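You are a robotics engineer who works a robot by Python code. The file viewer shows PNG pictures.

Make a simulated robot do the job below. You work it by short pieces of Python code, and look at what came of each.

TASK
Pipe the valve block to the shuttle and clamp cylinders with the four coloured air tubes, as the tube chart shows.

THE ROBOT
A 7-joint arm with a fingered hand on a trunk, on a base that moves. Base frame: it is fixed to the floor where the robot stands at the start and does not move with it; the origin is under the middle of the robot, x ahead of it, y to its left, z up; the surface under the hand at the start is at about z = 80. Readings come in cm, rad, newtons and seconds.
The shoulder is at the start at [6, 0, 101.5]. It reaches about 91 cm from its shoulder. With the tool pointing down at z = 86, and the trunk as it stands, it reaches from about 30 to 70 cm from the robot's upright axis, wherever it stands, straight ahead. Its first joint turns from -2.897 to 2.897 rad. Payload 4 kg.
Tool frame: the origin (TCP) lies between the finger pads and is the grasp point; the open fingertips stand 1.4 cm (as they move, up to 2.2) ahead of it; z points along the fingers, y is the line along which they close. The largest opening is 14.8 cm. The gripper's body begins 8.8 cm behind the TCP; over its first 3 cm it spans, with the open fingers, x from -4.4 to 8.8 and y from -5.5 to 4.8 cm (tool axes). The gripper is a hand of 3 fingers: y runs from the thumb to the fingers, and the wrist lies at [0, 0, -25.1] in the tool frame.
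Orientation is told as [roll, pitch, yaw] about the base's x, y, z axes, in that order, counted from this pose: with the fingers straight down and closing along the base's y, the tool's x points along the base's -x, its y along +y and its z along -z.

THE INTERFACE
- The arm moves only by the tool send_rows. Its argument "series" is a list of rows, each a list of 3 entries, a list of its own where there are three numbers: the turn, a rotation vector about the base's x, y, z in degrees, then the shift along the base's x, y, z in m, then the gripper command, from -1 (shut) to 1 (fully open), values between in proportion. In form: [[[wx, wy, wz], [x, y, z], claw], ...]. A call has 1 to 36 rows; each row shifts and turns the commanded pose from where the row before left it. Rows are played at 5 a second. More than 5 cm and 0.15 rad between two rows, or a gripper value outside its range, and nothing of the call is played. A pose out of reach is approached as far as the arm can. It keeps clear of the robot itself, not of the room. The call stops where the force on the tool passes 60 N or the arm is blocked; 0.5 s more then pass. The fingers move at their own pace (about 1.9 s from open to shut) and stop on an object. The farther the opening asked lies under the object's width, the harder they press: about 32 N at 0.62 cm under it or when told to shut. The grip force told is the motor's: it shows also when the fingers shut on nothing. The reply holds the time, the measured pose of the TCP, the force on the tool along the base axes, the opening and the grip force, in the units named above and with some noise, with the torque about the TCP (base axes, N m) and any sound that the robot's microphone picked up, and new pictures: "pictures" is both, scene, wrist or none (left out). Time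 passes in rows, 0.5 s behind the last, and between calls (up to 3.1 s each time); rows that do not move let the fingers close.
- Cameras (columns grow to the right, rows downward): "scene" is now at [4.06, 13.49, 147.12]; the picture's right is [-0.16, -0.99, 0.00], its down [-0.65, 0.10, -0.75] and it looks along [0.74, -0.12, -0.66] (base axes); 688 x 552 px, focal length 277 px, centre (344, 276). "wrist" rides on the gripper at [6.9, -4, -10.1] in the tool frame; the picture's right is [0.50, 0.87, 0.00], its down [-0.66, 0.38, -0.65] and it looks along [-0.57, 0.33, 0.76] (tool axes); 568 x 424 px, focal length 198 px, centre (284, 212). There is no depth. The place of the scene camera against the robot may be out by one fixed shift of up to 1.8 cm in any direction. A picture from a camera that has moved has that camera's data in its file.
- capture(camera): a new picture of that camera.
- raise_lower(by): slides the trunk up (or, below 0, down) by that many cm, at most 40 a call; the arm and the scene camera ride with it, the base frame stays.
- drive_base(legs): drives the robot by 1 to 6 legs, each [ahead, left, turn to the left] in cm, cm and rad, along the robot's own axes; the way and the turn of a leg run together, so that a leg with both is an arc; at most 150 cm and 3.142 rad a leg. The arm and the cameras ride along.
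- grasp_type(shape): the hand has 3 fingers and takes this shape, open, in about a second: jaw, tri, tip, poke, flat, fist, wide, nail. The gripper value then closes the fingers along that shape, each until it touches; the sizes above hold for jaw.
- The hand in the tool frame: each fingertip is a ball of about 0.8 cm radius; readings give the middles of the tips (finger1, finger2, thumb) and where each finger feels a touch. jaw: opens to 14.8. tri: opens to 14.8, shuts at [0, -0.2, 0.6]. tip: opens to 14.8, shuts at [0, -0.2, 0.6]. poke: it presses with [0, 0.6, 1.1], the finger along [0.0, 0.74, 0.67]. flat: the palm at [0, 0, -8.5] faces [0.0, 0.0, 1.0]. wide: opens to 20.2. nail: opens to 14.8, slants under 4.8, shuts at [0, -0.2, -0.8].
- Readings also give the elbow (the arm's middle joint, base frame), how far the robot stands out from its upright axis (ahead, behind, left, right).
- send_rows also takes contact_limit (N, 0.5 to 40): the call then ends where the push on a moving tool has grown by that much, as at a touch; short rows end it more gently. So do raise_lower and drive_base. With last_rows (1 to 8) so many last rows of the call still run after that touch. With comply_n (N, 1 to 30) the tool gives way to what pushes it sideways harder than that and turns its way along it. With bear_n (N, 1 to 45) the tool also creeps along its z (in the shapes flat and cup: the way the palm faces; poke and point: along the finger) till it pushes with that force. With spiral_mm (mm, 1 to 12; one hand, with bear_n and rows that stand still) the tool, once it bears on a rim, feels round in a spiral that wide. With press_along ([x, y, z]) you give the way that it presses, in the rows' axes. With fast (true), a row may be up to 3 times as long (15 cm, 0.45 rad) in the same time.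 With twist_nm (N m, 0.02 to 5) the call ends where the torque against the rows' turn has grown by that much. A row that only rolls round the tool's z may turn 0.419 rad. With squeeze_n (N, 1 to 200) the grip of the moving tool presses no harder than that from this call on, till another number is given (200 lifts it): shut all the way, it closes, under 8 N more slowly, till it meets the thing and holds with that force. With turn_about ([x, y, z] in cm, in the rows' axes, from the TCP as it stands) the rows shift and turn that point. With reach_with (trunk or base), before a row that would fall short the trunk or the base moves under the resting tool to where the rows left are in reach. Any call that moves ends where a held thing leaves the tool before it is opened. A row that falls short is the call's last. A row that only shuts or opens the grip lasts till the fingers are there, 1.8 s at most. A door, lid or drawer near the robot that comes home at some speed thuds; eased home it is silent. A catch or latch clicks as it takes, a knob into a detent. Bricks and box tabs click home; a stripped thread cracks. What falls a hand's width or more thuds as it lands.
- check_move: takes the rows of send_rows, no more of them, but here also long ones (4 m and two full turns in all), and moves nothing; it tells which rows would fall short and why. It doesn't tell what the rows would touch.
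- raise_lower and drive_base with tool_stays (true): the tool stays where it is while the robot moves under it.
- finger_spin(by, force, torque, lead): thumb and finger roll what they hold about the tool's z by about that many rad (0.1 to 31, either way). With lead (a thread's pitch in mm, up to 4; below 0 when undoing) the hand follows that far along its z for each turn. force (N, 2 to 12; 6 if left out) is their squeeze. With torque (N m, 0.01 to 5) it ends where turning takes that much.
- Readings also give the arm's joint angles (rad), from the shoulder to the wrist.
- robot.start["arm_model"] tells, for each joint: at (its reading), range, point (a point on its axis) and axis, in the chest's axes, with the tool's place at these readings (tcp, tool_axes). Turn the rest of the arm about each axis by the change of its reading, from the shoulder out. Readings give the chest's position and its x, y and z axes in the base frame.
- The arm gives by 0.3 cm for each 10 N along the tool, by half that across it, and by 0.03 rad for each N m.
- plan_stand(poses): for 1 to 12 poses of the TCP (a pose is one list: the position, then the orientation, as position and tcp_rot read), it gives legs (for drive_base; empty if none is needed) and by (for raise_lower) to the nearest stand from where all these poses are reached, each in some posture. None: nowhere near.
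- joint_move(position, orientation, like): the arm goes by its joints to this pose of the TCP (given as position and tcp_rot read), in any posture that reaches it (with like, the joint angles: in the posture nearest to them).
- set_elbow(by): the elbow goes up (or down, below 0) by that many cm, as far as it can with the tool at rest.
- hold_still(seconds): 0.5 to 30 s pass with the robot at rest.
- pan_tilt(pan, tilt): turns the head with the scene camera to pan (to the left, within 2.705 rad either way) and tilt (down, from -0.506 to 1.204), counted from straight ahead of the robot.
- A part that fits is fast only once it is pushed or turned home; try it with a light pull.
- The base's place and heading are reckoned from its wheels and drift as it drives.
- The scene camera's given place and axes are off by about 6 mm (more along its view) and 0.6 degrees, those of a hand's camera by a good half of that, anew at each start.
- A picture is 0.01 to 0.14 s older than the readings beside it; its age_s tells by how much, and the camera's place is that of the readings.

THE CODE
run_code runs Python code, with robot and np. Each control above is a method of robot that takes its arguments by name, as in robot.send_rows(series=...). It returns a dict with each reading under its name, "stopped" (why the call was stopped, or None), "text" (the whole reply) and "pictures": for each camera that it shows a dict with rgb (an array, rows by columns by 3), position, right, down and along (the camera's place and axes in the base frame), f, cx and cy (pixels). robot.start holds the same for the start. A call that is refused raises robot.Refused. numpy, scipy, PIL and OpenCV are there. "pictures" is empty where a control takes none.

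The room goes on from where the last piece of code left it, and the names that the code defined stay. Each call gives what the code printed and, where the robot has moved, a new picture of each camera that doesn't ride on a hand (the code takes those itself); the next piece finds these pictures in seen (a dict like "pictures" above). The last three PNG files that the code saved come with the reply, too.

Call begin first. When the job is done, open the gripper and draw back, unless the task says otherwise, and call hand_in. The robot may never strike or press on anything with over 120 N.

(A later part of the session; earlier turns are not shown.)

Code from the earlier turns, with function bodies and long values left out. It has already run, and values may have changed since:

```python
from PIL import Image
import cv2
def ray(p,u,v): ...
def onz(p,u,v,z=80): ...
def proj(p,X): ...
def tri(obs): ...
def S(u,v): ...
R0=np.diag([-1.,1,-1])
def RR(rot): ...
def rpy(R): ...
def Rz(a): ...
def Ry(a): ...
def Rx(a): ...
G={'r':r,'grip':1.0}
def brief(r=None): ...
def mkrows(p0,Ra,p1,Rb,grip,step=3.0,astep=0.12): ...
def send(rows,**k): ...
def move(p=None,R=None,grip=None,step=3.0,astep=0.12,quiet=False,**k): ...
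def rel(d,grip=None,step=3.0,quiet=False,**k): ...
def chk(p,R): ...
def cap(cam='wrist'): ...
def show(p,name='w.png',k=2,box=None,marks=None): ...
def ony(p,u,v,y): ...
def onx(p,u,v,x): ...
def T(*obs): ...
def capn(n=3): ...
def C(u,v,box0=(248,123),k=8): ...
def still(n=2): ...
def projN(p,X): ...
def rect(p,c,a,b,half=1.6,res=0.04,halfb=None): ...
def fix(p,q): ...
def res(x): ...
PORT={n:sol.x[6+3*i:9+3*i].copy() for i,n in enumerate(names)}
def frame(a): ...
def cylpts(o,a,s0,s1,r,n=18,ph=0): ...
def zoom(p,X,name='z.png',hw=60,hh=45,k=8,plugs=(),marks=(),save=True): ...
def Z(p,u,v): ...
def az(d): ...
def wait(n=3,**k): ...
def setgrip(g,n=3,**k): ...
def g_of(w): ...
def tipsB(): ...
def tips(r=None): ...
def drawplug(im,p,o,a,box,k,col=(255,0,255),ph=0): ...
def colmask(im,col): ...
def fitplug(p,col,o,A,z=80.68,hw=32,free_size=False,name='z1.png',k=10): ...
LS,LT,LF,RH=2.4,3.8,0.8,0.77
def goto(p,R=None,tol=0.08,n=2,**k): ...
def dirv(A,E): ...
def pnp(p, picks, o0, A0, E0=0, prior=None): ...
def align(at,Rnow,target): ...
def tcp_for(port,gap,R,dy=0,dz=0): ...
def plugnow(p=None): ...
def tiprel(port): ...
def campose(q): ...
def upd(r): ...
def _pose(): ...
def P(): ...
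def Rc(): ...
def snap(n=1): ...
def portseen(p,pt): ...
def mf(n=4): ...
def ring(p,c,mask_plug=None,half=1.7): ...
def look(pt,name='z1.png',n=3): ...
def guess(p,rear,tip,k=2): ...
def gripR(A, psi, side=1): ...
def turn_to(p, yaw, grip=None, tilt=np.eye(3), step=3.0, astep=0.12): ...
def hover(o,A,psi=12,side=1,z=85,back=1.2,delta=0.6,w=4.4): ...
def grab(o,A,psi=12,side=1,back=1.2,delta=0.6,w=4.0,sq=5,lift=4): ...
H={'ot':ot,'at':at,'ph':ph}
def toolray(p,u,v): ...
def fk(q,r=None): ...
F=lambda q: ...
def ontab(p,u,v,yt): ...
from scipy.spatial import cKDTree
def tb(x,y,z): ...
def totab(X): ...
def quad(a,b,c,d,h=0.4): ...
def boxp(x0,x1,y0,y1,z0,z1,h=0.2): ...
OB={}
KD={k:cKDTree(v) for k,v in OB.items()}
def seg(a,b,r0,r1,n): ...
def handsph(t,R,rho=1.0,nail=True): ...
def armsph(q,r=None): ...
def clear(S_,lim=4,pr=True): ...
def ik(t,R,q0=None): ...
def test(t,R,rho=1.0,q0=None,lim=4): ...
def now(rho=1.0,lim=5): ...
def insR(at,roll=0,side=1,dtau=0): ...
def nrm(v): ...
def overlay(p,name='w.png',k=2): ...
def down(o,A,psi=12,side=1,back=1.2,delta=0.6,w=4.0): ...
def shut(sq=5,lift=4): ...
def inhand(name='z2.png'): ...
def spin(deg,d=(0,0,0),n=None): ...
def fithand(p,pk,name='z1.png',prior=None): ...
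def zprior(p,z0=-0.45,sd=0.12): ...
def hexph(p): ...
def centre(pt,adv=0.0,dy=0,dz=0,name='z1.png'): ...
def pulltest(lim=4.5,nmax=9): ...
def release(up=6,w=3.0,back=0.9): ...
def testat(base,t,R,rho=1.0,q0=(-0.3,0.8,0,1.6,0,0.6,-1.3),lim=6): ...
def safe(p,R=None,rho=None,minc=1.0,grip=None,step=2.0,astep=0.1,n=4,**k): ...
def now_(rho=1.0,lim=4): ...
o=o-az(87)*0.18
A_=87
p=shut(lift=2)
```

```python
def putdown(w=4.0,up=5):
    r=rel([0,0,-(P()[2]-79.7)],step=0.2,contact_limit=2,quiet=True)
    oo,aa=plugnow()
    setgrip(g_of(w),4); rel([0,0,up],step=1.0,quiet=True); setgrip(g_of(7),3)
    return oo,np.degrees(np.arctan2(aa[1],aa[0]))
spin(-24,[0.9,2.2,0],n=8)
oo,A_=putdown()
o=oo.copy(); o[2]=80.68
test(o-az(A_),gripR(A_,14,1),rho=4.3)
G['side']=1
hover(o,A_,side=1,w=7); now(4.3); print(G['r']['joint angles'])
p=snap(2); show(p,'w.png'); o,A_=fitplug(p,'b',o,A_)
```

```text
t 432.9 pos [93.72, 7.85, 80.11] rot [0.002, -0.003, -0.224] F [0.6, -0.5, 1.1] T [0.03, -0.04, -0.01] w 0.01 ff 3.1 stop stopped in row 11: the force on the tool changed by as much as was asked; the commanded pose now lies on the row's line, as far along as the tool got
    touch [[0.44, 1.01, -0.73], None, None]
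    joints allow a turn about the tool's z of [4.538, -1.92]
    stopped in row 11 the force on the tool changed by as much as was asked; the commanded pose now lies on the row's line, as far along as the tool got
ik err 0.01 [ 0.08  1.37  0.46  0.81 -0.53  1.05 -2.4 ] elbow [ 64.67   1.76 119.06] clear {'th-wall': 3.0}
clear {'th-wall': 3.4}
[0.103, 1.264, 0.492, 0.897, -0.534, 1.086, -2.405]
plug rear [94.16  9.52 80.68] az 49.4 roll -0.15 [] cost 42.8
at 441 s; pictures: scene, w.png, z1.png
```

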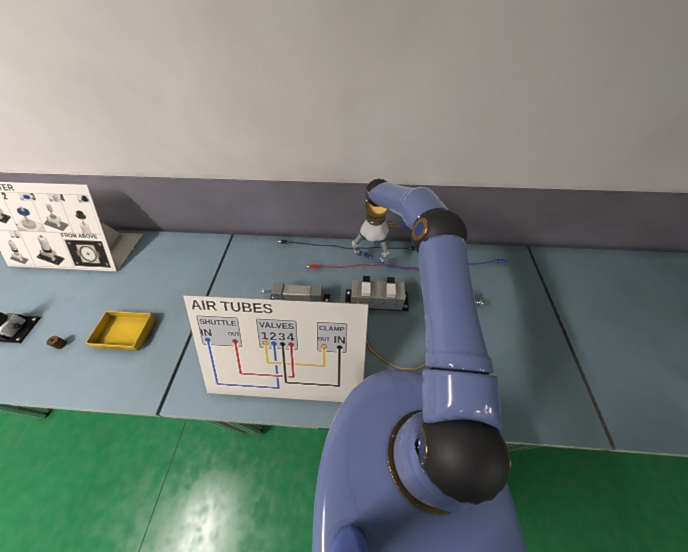

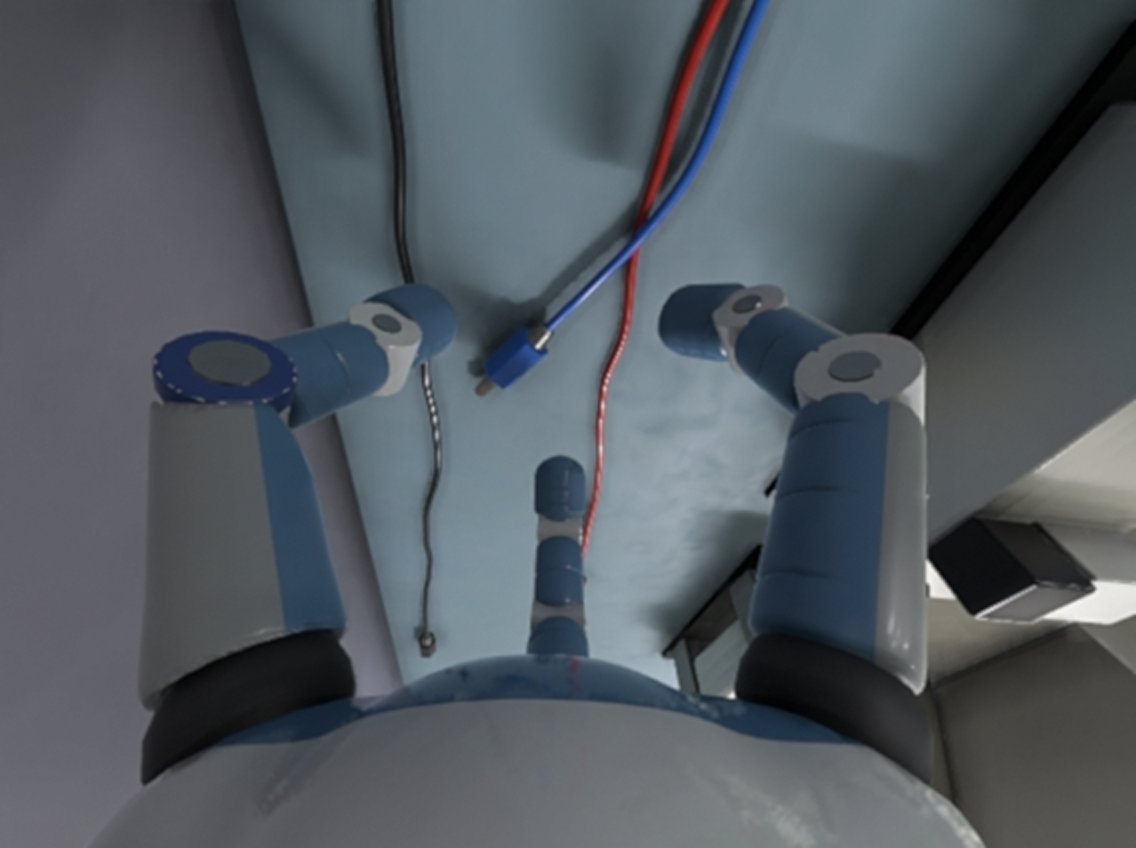

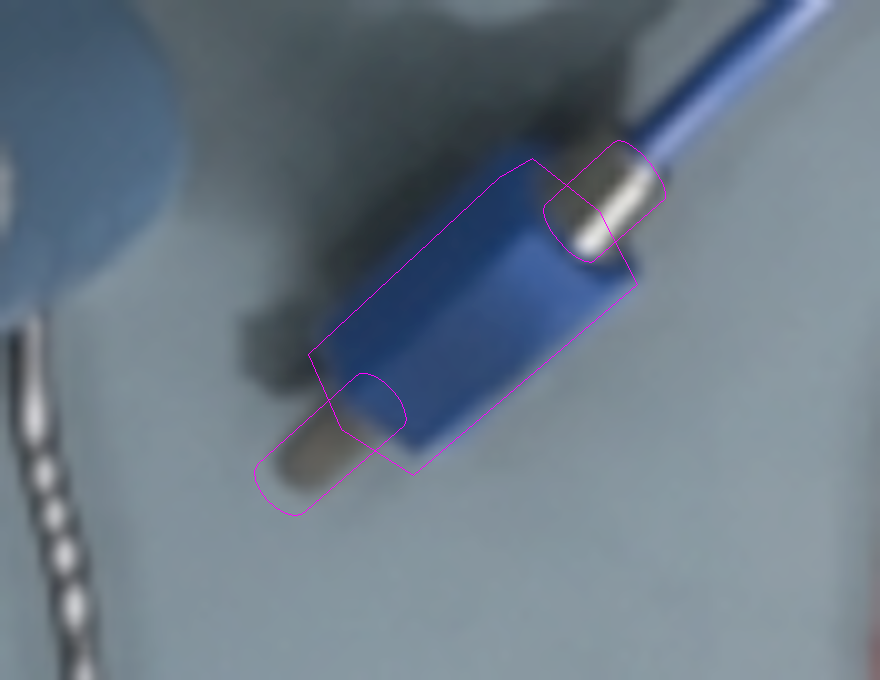

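```python
def topview(p,c,half=8,z=80.3,name='z1.png',tipsat=None,res=0.02):
    c=np.array([c[0],c[1],z]); im,g=rect(p,c,np.array([0,-1.,0]),np.array([-1.,0,0]),half=half,res=res)
    im=(255*(im/255.)**0.8).astype(np.uint8)
    px=lambda X:(int(round((-(X[1]-c[1])+half)/res)),int(round((-(X[0]-c[0])+half)/res)))
    for x in range(int(np.ceil(c[0]-half)),int(c[0]+half)+1):
        if x%2==0: cv2.putText(im,'-%d'%x,(0,px([x,0])[1]+4),0,0.4,(255,255,0))
    for y in range(int(np.ceil(c[1]-half)),int(c[1]+half)+1):
        if y%2==0: cv2.putText(im,'|%d'%y,(px([0,y])[0]-2,12),0,0.4,(255,255,0))
    if tipsat:
        t,R,rho=tipsat
        for A in (30,150,270):
            a_,b_=t+R@az(A)*rho,t+R@az(A)*(rho+2.15)
            cv2.circle(im,px(a_),int(0.85/res),(0,255,0),1); cv2.line(im,px(a_),px(b_),(0,255,0),1)
        cv2.drawMarker(im,px(t),(0,255,0),cv2.MARKER_CROSS,10,1)
    Image.fromarray(im).save(name)
def gpose(o,A,psi=14,side=1,back=1.0,delta=0.6,w=3.8):
    a=az(A); return (o-a*back+frame(a)[1]*delta*side,gripR(A,psi,side),w/2+0.8)
o=o-az(A_)*0.2-frame(az(A_))[1]*0.12
topview(p,o,tipsat=gpose(o,A_,w=3.2))
```

```text
at 441 s; pictures: z1.png
```

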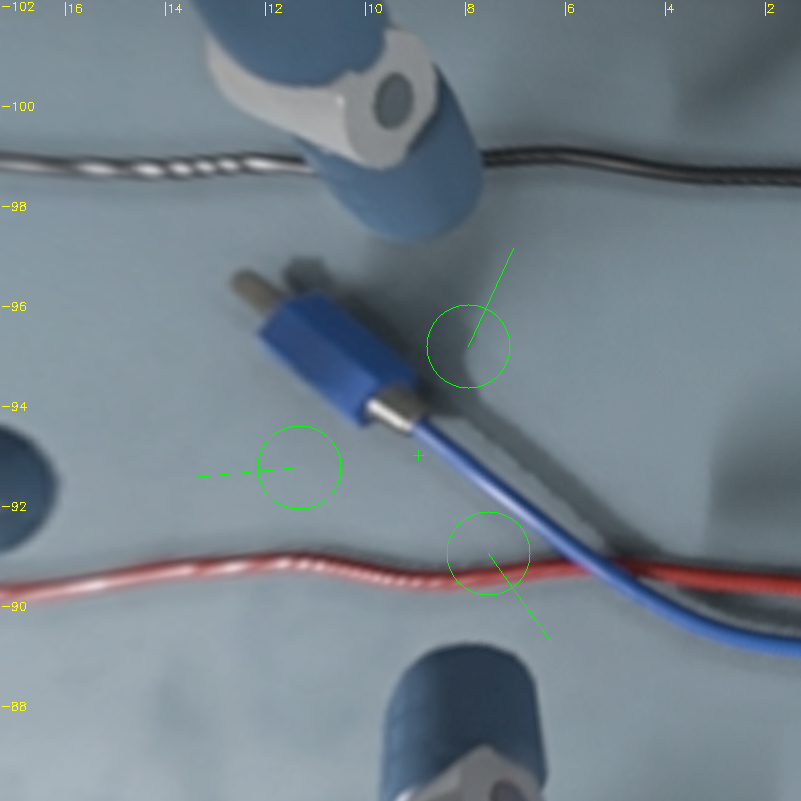

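```python
turn_to([92.3,9.8,88],0)
r=upd(robot.grasp_type(shape='poke')); G['grip']=1.0; print(r['fingertips'])
move([92.3,9.6,83.5],quiet=True); p=snap(); show(p,'w2.png')
r=rel([0,0,-2.5],step=0.15,contact_limit=2.5,quiet=True); tips()
rel([0,0,0.05],quiet=True)
r=rel([-3.0,0,0],step=0.3,contact_limit=5)
rel([0.5,0,0],quiet=True); rel([0,0,6],step=1.0,quiet=True)
r=upd(robot.grasp_type(shape='nail')); G['grip']=1.0
hover(o,A_,side=1,w=7); p=snap(2); o2,A2=fitplug(p,'b',o,A_,name=None)
topview(p,o,tipsat=gpose(o,A_,w=3.6))
```

```text
[[1.4, 0.7, -3.1], [-1.61, 0.84, -3.17], [0.0, 0.42, 0.52]]
t 449.6 pos [92.39, 9.81, 81.45] rot [0.001, -0.001, 0.006] F [-0.3, 0.1, 2.0] T [-0.01, -0.02, -0.03] w 0.0 ff 0.0 stop stopped in row 16: the force on the tool changed by as much as was asked; the commanded pose now lies on the row's line, as far along as the tool got
    touch [None, None, [0.03, 0.21, 1.51]]
    joints allow a turn about the tool's z of [4.887, -1.92]
    stopped in row 16 the force on the tool changed by as much as was asked; the commanded pose now lies on the row's line, as far along as the tool got
   tips [[1.72, 0.99, -3.17], [-1.65, 0.99, -3.22], [0.04, 0.16, 0.54]] touch [None, None, [0.03, 0.21, 1.51]]
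t 452.6 pos [89.36, 9.6, 81.51] rot [0.001, -0.001, 0.004] F [0.0, 0.4, 1.7] T [0.0, -0.04, 0.01] w 0.0 ff 0.1 stop None
    touch [None, None, [0.08, 0.22, 1.56]]
    joints allow a turn about the tool's z of [4.887, -1.92]
plug rear [94.08  9.44 80.68] az 51.7 roll -0.12 [] cost 43.3
at 459 s; pictures: scene, w2.png, z1.png
```

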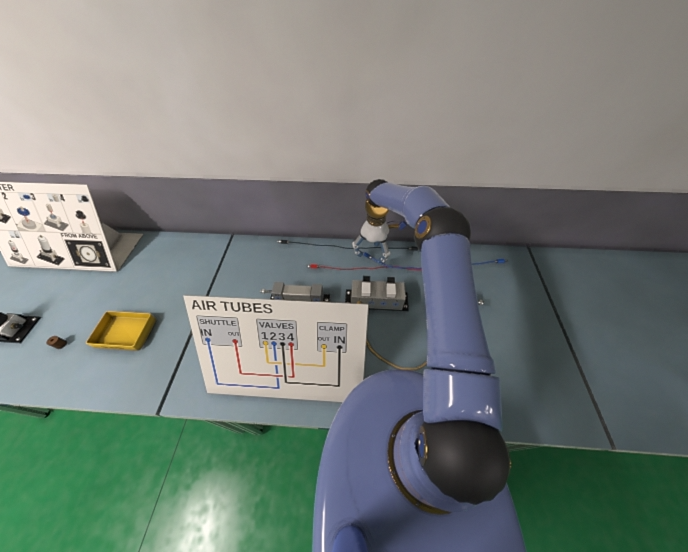

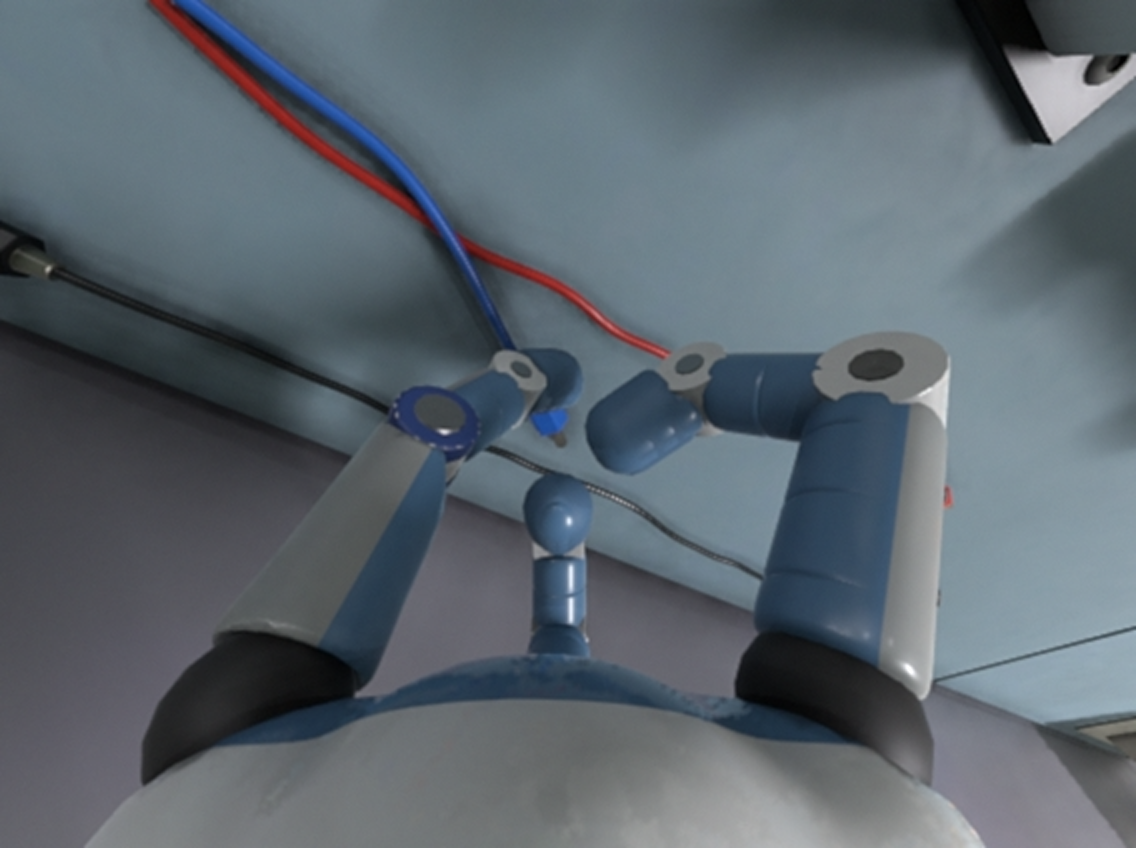

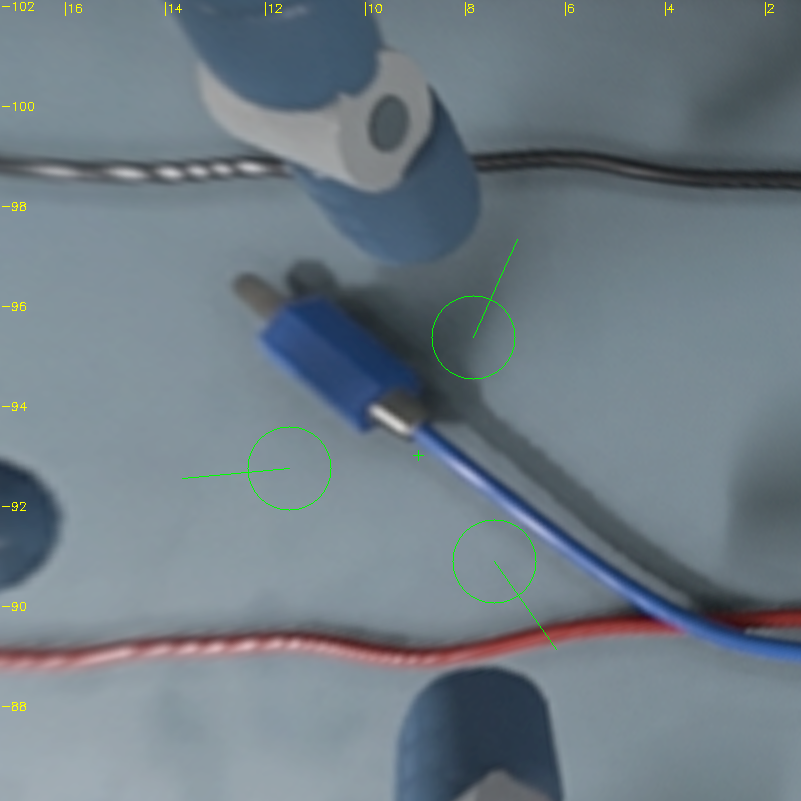

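```python
p=down(o,50,psi=14,side=1,back=1.0,delta=0.6,w=3.5); Image.open('z1.png').save('z0.png')
p=shut(lift=4)
```

```text
t 464.8 pos [93.09, 9.06, 79.97] rot [0.002, 0.001, 1.148] F [-0.2, -1.0, 0.6] T [0.0, -0.04, 0.0] w 3.5 ff 0.1 stop stopped in row 16: the force on the tool changed by as much as was asked; the commanded pose now lies on the row's line, as far along as the tool got
    touch [None, None, [-0.03, -2.48, 0.06]]
    joints allow a turn about the tool's z of [5.934, -0.698]
    stopped in row 16 the force on the tool changed by as much as was asked; the commanded pose now lies on the row's line, as far along as the tool got
down at [93.15  8.99 79.93]
t 468.1 pos [92.85, 9.08, 79.96] rot [0.002, 0.001, 1.148] F [-0.8, 0.1, 0.6] T [0.01, -0.03, 0.01] w 0.6 ff 2.8 stop None
    mean force [0.08, 0.23, 0.6]
    touch [None, None, [-0.26, -1.1, -0.49]]
    joints allow a turn about the tool's z of [5.934, -0.698]
   tips [[0.28, 0.19, -0.82], [-1.04, 0.65, -0.9], [0.03, -1.37, -0.8]] touch [None, None, [-0.26, -1.1, -0.49]]
t 470.1 pos [92.91, 9.06, 83.91] rot [0.001, 0.003, 1.149] F [-0.9, -0.3, 0.3] T [0.0, 0.0, 0.0] w 0.64 ff 2.6 stop None
    mean force [0.03, 0.09, -0.38]
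    touch [None, None, [-0.56, -0.9, -0.8]]
    joints allow a turn about the tool's z of [5.934, -0.698]
   tips [[0.28, 0.19, -0.82], [-1.04, 0.65, -0.9], [0.03, -1.37, -0.8]] touch [None, None, [-0.56, -0.9, -0.8]]
at 470 s; pictures: scene, z0.png, z1.png, z2.png
```

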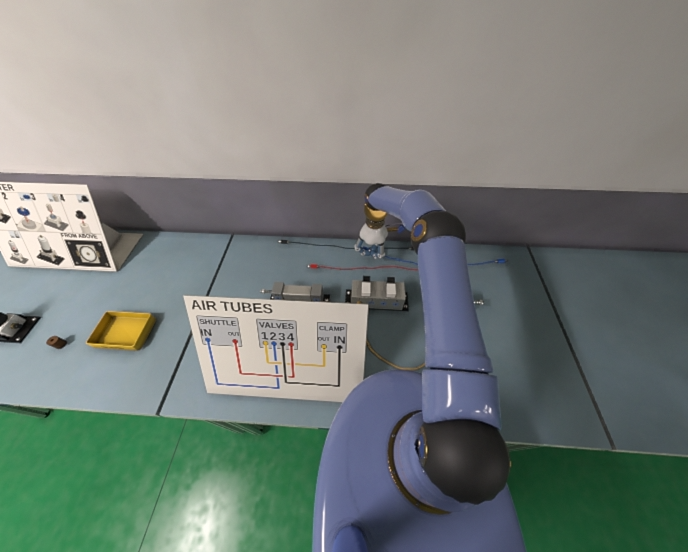

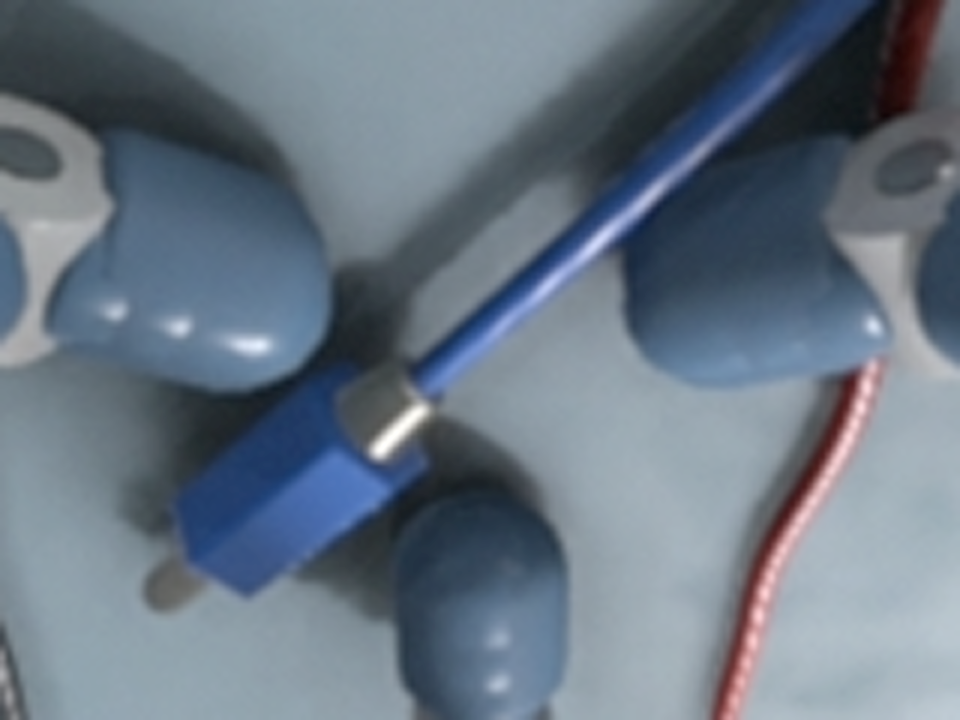

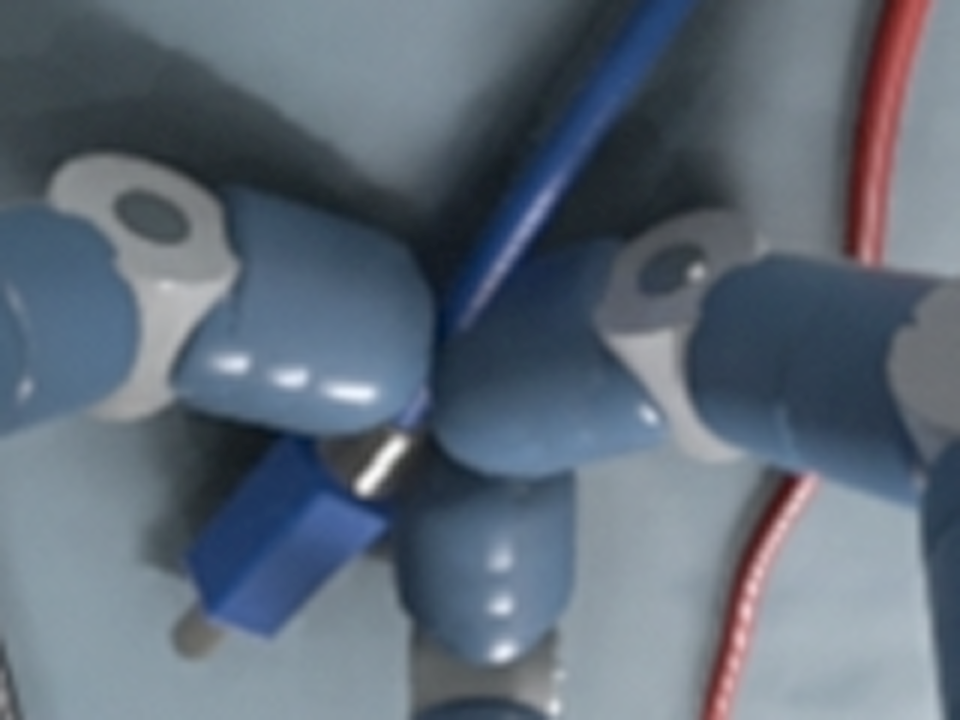

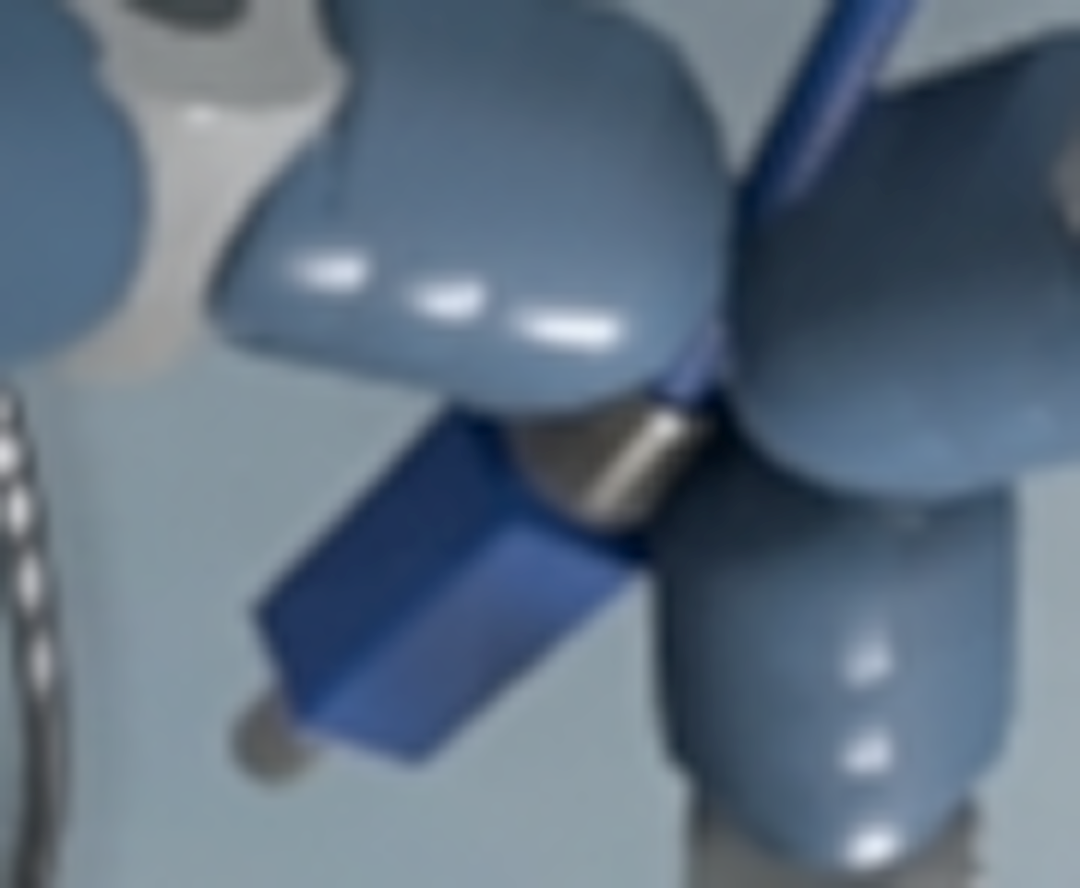

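```python
fithand(p,[(LS,0,250,610),(LS,1,295,724),(LS,2,417,768),(0,1,510,512),(0,2,640,565)],prior=zprior(p,-0.5))
for roll in (-10,0,15,25,35):
    R=insR(H['at'],roll)
    for gap in (-1.55,1.2):
        print(roll,gap,end=' '); test(tcp_for(PORT['sIN'],gap,R),R,q0=(-0.7,0.9,0,1.3,0,0.6,-1),lim=3)
r=setgrip(-1,3,squeeze_n=9)
```

```text
rear [94.2   9.86 84.33] az 58.5 el -6.9 rms 0.09 sd [0.02 0.11 0.11 0.65 0.79]
 in tool: rear [-1.32 -0.78 -0.49] axis [-0.98 -0.13  0.12] tip [-5.02 -1.25 -0.04]
 angle from finger2 37.3 tau 6.8 rear ahead 1.34
-10 -1.55 ik err 0.00 [-0.95  1.08 -0.16  1.3  -0.08  0.84 -0.72] elbow [ 50.01  28.07 128.27] clear {'f2-shuttle': 0.7, 'th-shuttle': 2.5, 'fore-chart': 2.9}
-10 1.2 ik err 0.00 [-1.    1.04 -0.16  1.39 -0.08  0.8  -0.68] elbow [ 48.49  28.52 129.51] clear {'palm-chart': 1.3, 'f1-chart': 1.3, 'f2-shuttle': 2.8, 'fore-chart': 0.9}
0 -1.55 ik err 0.00 [-0.87  0.99 -0.1   1.48 -0.01  0.6  -0.81] elbow [ 50.83  25.75 131.06] clear {'f2-shuttle': 0.6, 'th-shuttle': 2.5}
0 1.2 ik err 0.00 [-0.92  0.95 -0.11  1.56 -0.01  0.56 -0.77] elbow [ 49.31  26.25 132.14] clear {'palm-chart': 1.4, 'f1-chart': 1.7, 'f2-shuttle': 2.6, 'fore-chart': 1.4}
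15 -1.55 ik err 0.01 [-0.64  0.91  0.11  1.69  0.07  0.27 -0.99] elbow [ 54.03  20.44 133.32] clear {'f2-shuttle': 0.1, 'th-shuttle': 2.5}
15 1.2 ik err 0.01 [-0.69  0.88  0.1   1.78  0.08  0.22 -0.96] elbow [ 52.75  21.07 134.28] clear {'palm-chart': 1.3, 'f1-chart': 2.6, 'f2-shuttle': 2.4, 'fore-chart': 1.5}
25 -1.55 ik err 0.01 [-0.39  0.93  0.35  1.8   0.01  0.08 -1.07] elbow [ 57.55  15.03 132.87] clear {'f2-shuttle': -0.0, 'th-shuttle': 2.5}
25 1.2 ik err 0.01 [-0.43  0.9   0.34  1.88 -0.    0.02 -1.02] elbow [ 56.54  15.83 133.79] clear {'palm-chart': 1.3, 'f2-shuttle': 2.4, 'fore-chart': 1.3}
35 -1.55 ik err 0.01 [-0.14  1.02  0.57  1.88 -0.17 -0.08 -1.07] elbow [ 60.83   9.04 130.46] clear {'f2-shuttle': 0.0, 'th-shuttle': 2.5}
35 1.2 ik err 0.01 [-0.19  0.99  0.54  1.96 -0.19 -0.15 -1.  ] elbow [ 60.    10.25 131.52] clear {'palm-chart': 1.9, 'f2-shuttle': 2.5, 'fore-chart': 1.4}
at 471 s; pictures: scene, z1.png
```

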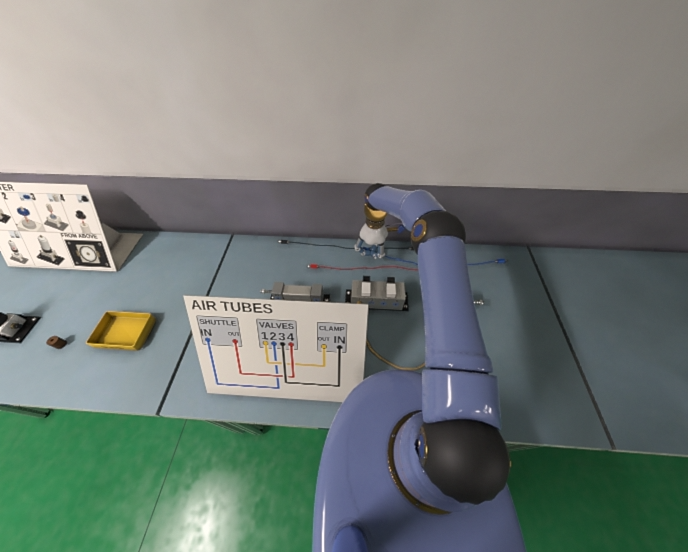

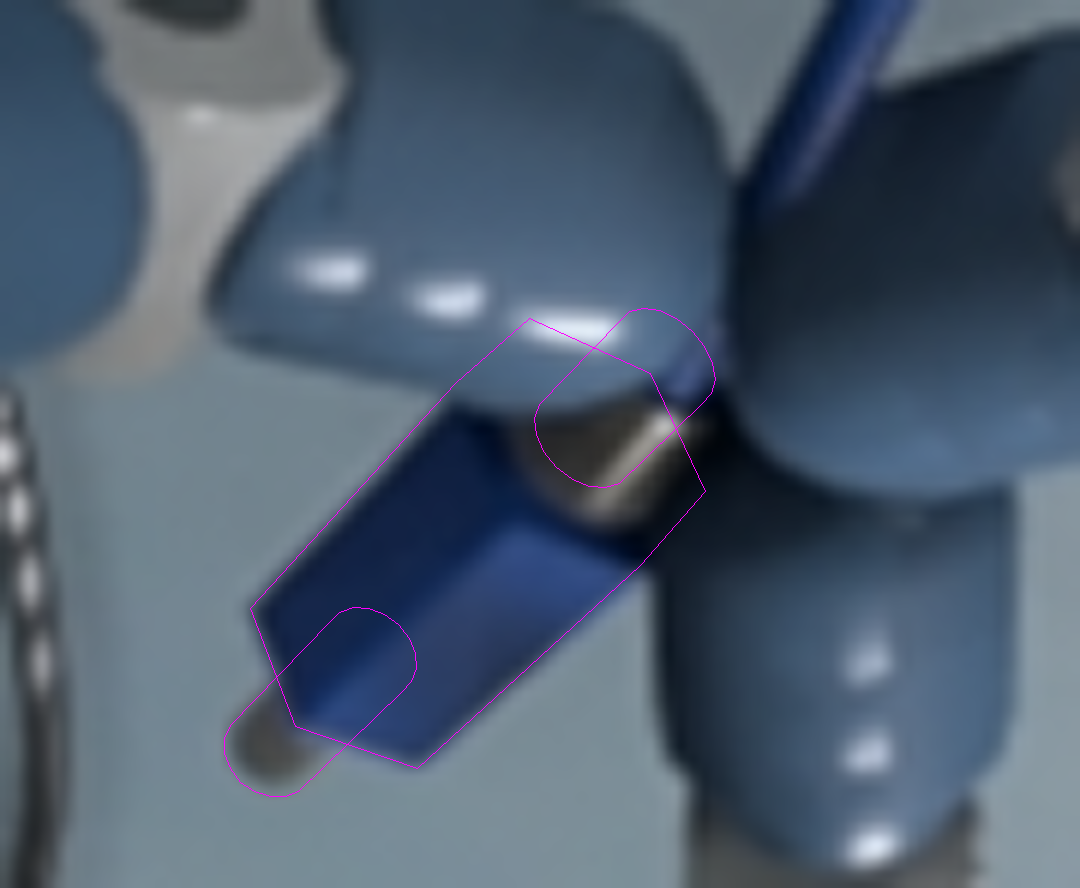

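```python
Rb=Rc()
safe([92,2,100],Ry(-15)@Rz(-15)@Rb,step=1.5,astep=0.06)
safe([92,-12,120],Ry(-35)@Rz(-30)@Rb,step=1.5,astep=0.06)
safe([93,-22,134],Ry(-52)@Rz(-40)@Rb,step=1.2,astep=0.06)
safe([92,-22,144],Ry(-55)@Rz(-40)@Rb,step=1.0,astep=0.06); wait(8); tips()
p=snap(); show(p,'w.png'); print(G['r']['joint angles'])
```

```text
at [ 92.08   2.01 100.11] path {} | now {} elbow [56.51, -3.85, 136.83] 
at [ 92.04 -11.85 119.98] path {} | now {} elbow [45.69, -7.64, 144.27] 
at [ 92.96 -22.05 133.93] path {} | now {} elbow [43.13, -11.03, 143.66] 
at [ 91.76 -22.17 143.96] path {} | now {} elbow [44.84, -10.3, 143.04] 
   tips [[0.28, 0.19, -0.82], [-0.9, 0.59, -0.87], [0.03, -1.37, -0.8]] touch [None, None, [-0.48, -0.88, -0.73]]
[0.894, 0.527, 0.745, 0.761, -0.017, 1.054, -2.424]
at 488 s; pictures: scene, w.png
```

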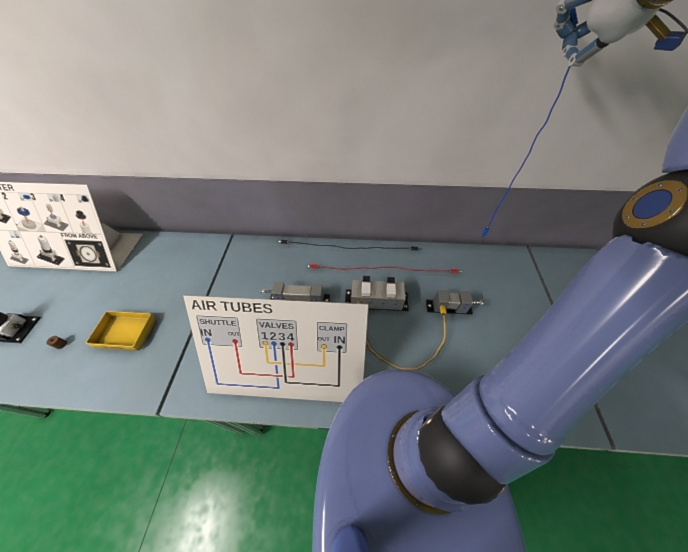

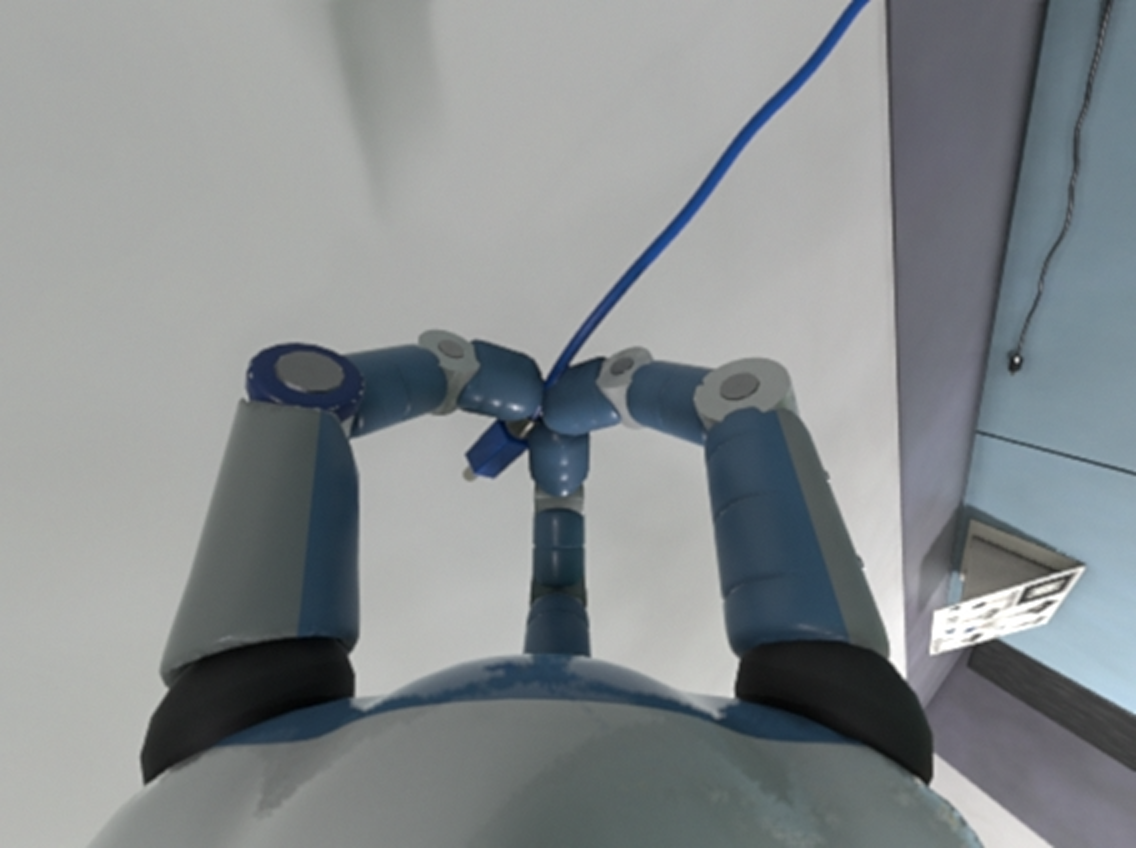

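```python
Rt=Ry(-20)@Rz(30)@R0
safe([65,-5,142],Rt,step=1.0,astep=0.05); wait(10)
s=cap('scene'); show(s,'s.png',k=2)
safe([65,-5,134],Rz(30)@R0,step=0.8,astep=0.05); wait(6)
s=cap('scene'); show(s,'s2.png',k=4,box=(300,240,540,420))
p=snap(); show(p,'w.png')
```

```text
at [ 65.19  -4.8  142.27] path {} | now {} elbow [31.98, 8.02, 149.06] 
at [ 64.75  -5.2  133.88] path {} | now {} elbow [34.33, 2.36, 149.03]
at 504 s; pictures: scene, s.png, s2.png, w.png
```

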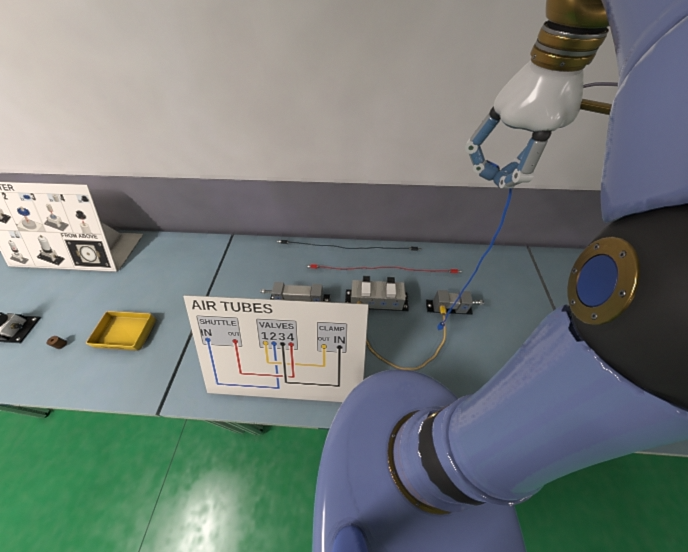

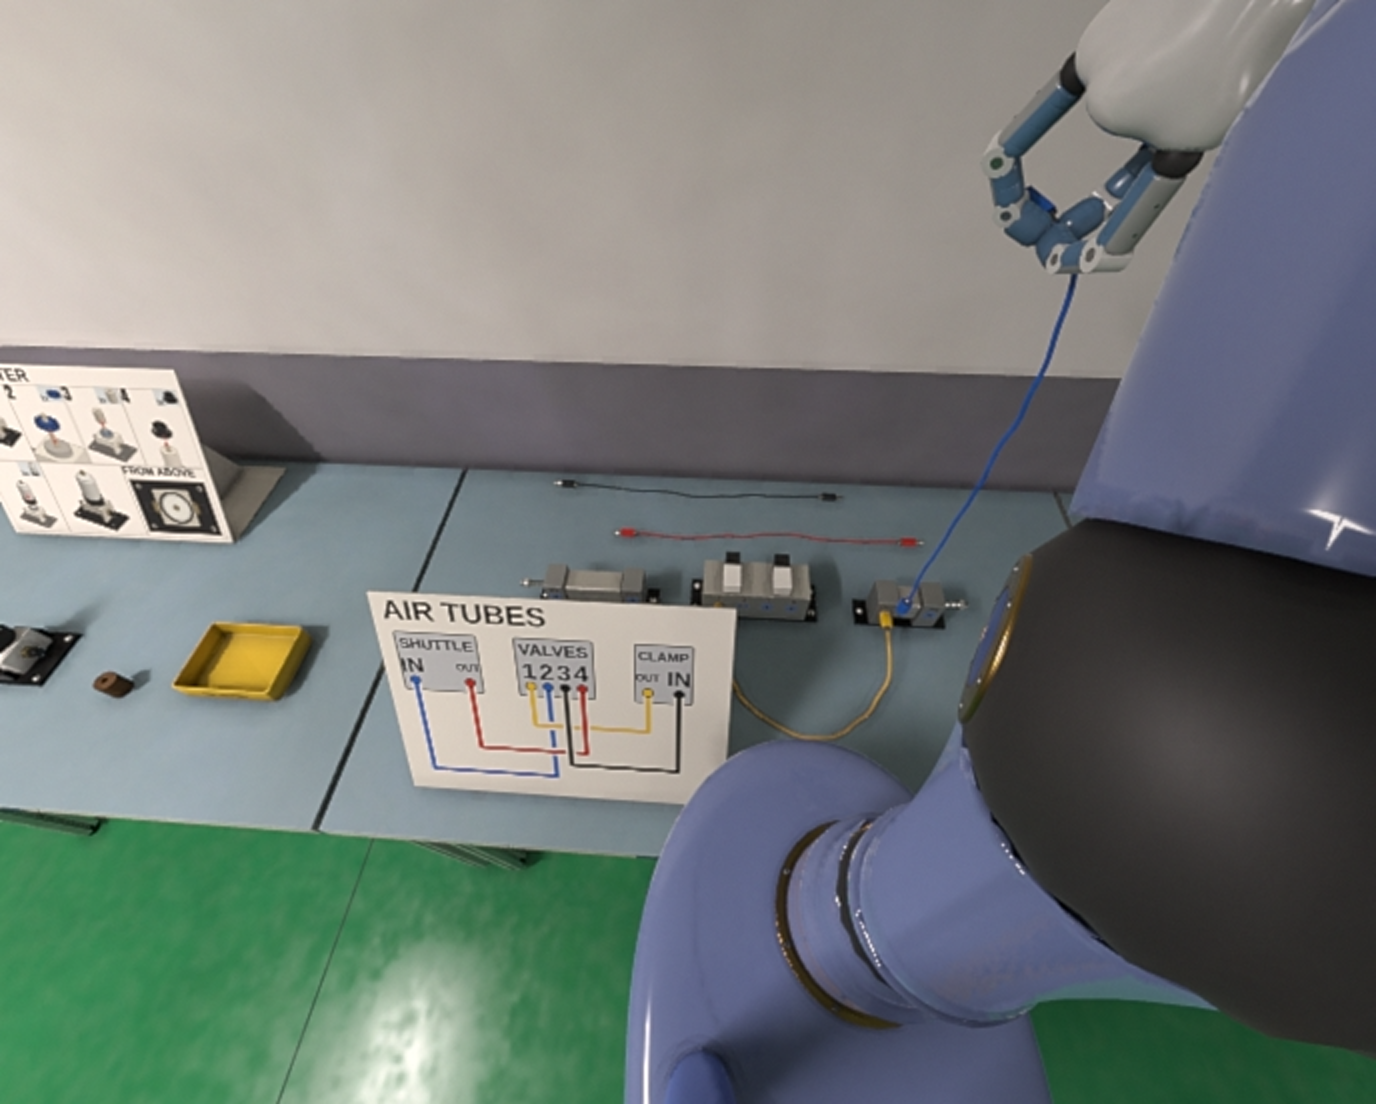

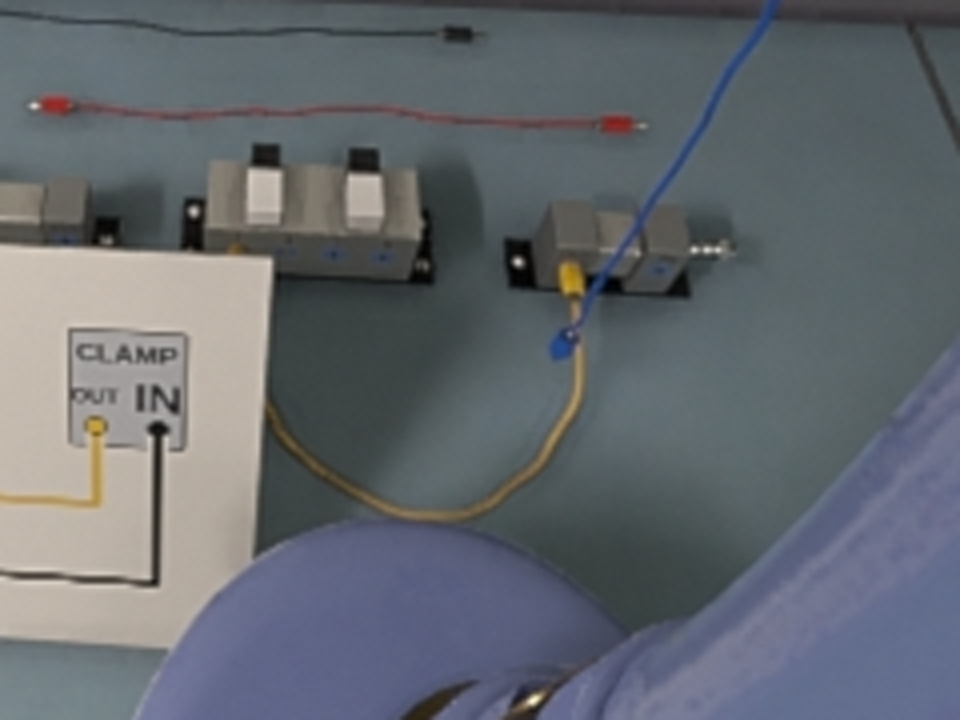

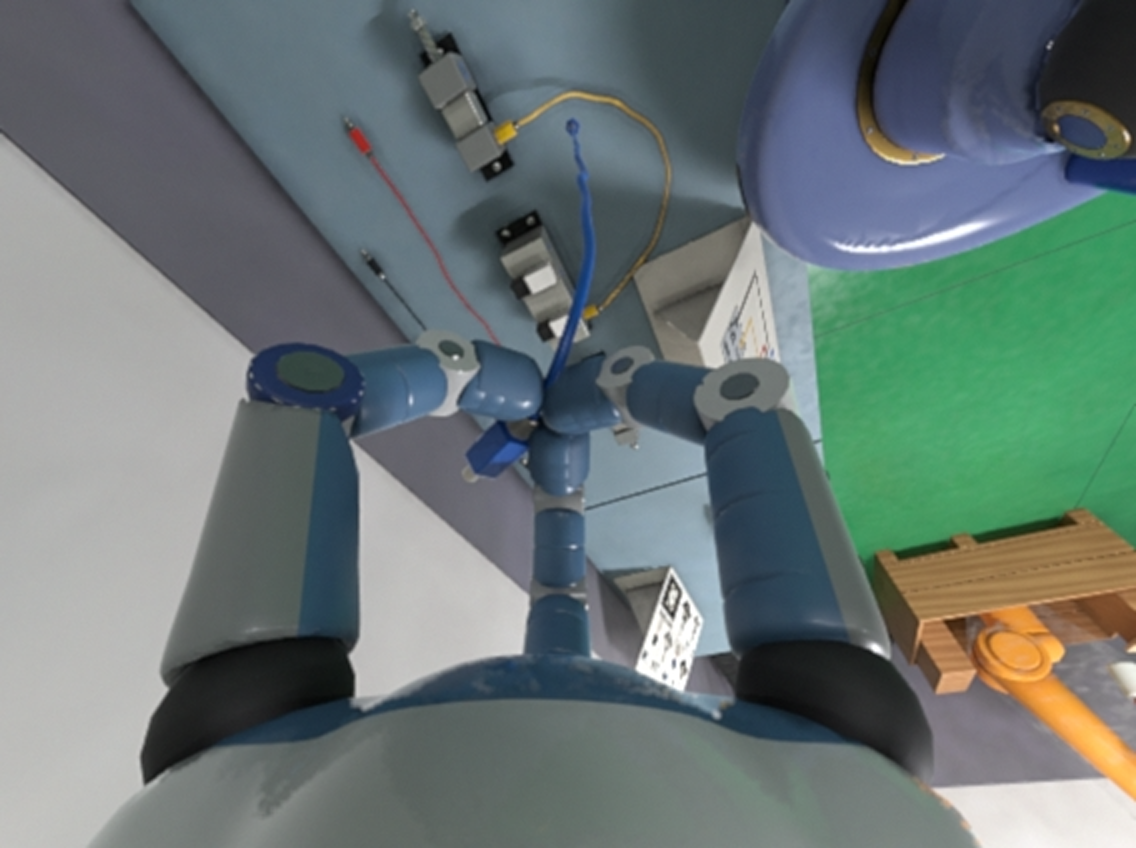

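```python
safe([65.5,-3,129.5],step=0.8)
safe([67,5,126],Rz(35)@R0,step=1.0)
safe([70,18,118],Rz(35)@R0,step=1.0)
p=snap(); show(p,'w.png')
safe([74,31,105],Rz(30)@R0,step=1.0)
p=snap(); show(p,'w2.png'); s=cap('scene'); show(s,'s2.png',k=4,box=(260,240,500,420))
```

```text
at [ 65.52  -2.85 129.59] path {} | now {} elbow [34.22, 3.2, 149.41] 
at [ 66.89   5.1  125.74] path {} | now {} elbow [34.35, 3.36, 149.17] 
at [ 69.94  18.03 118.2 ] path {} | now {} elbow [43.18, 0.18, 146.91] 
at [ 73.94  30.88 104.97] path {} | now {} elbow [55.13, 6.15, 139.35]
at 518 s; pictures: scene, w.png, w2.png, s2.png
```

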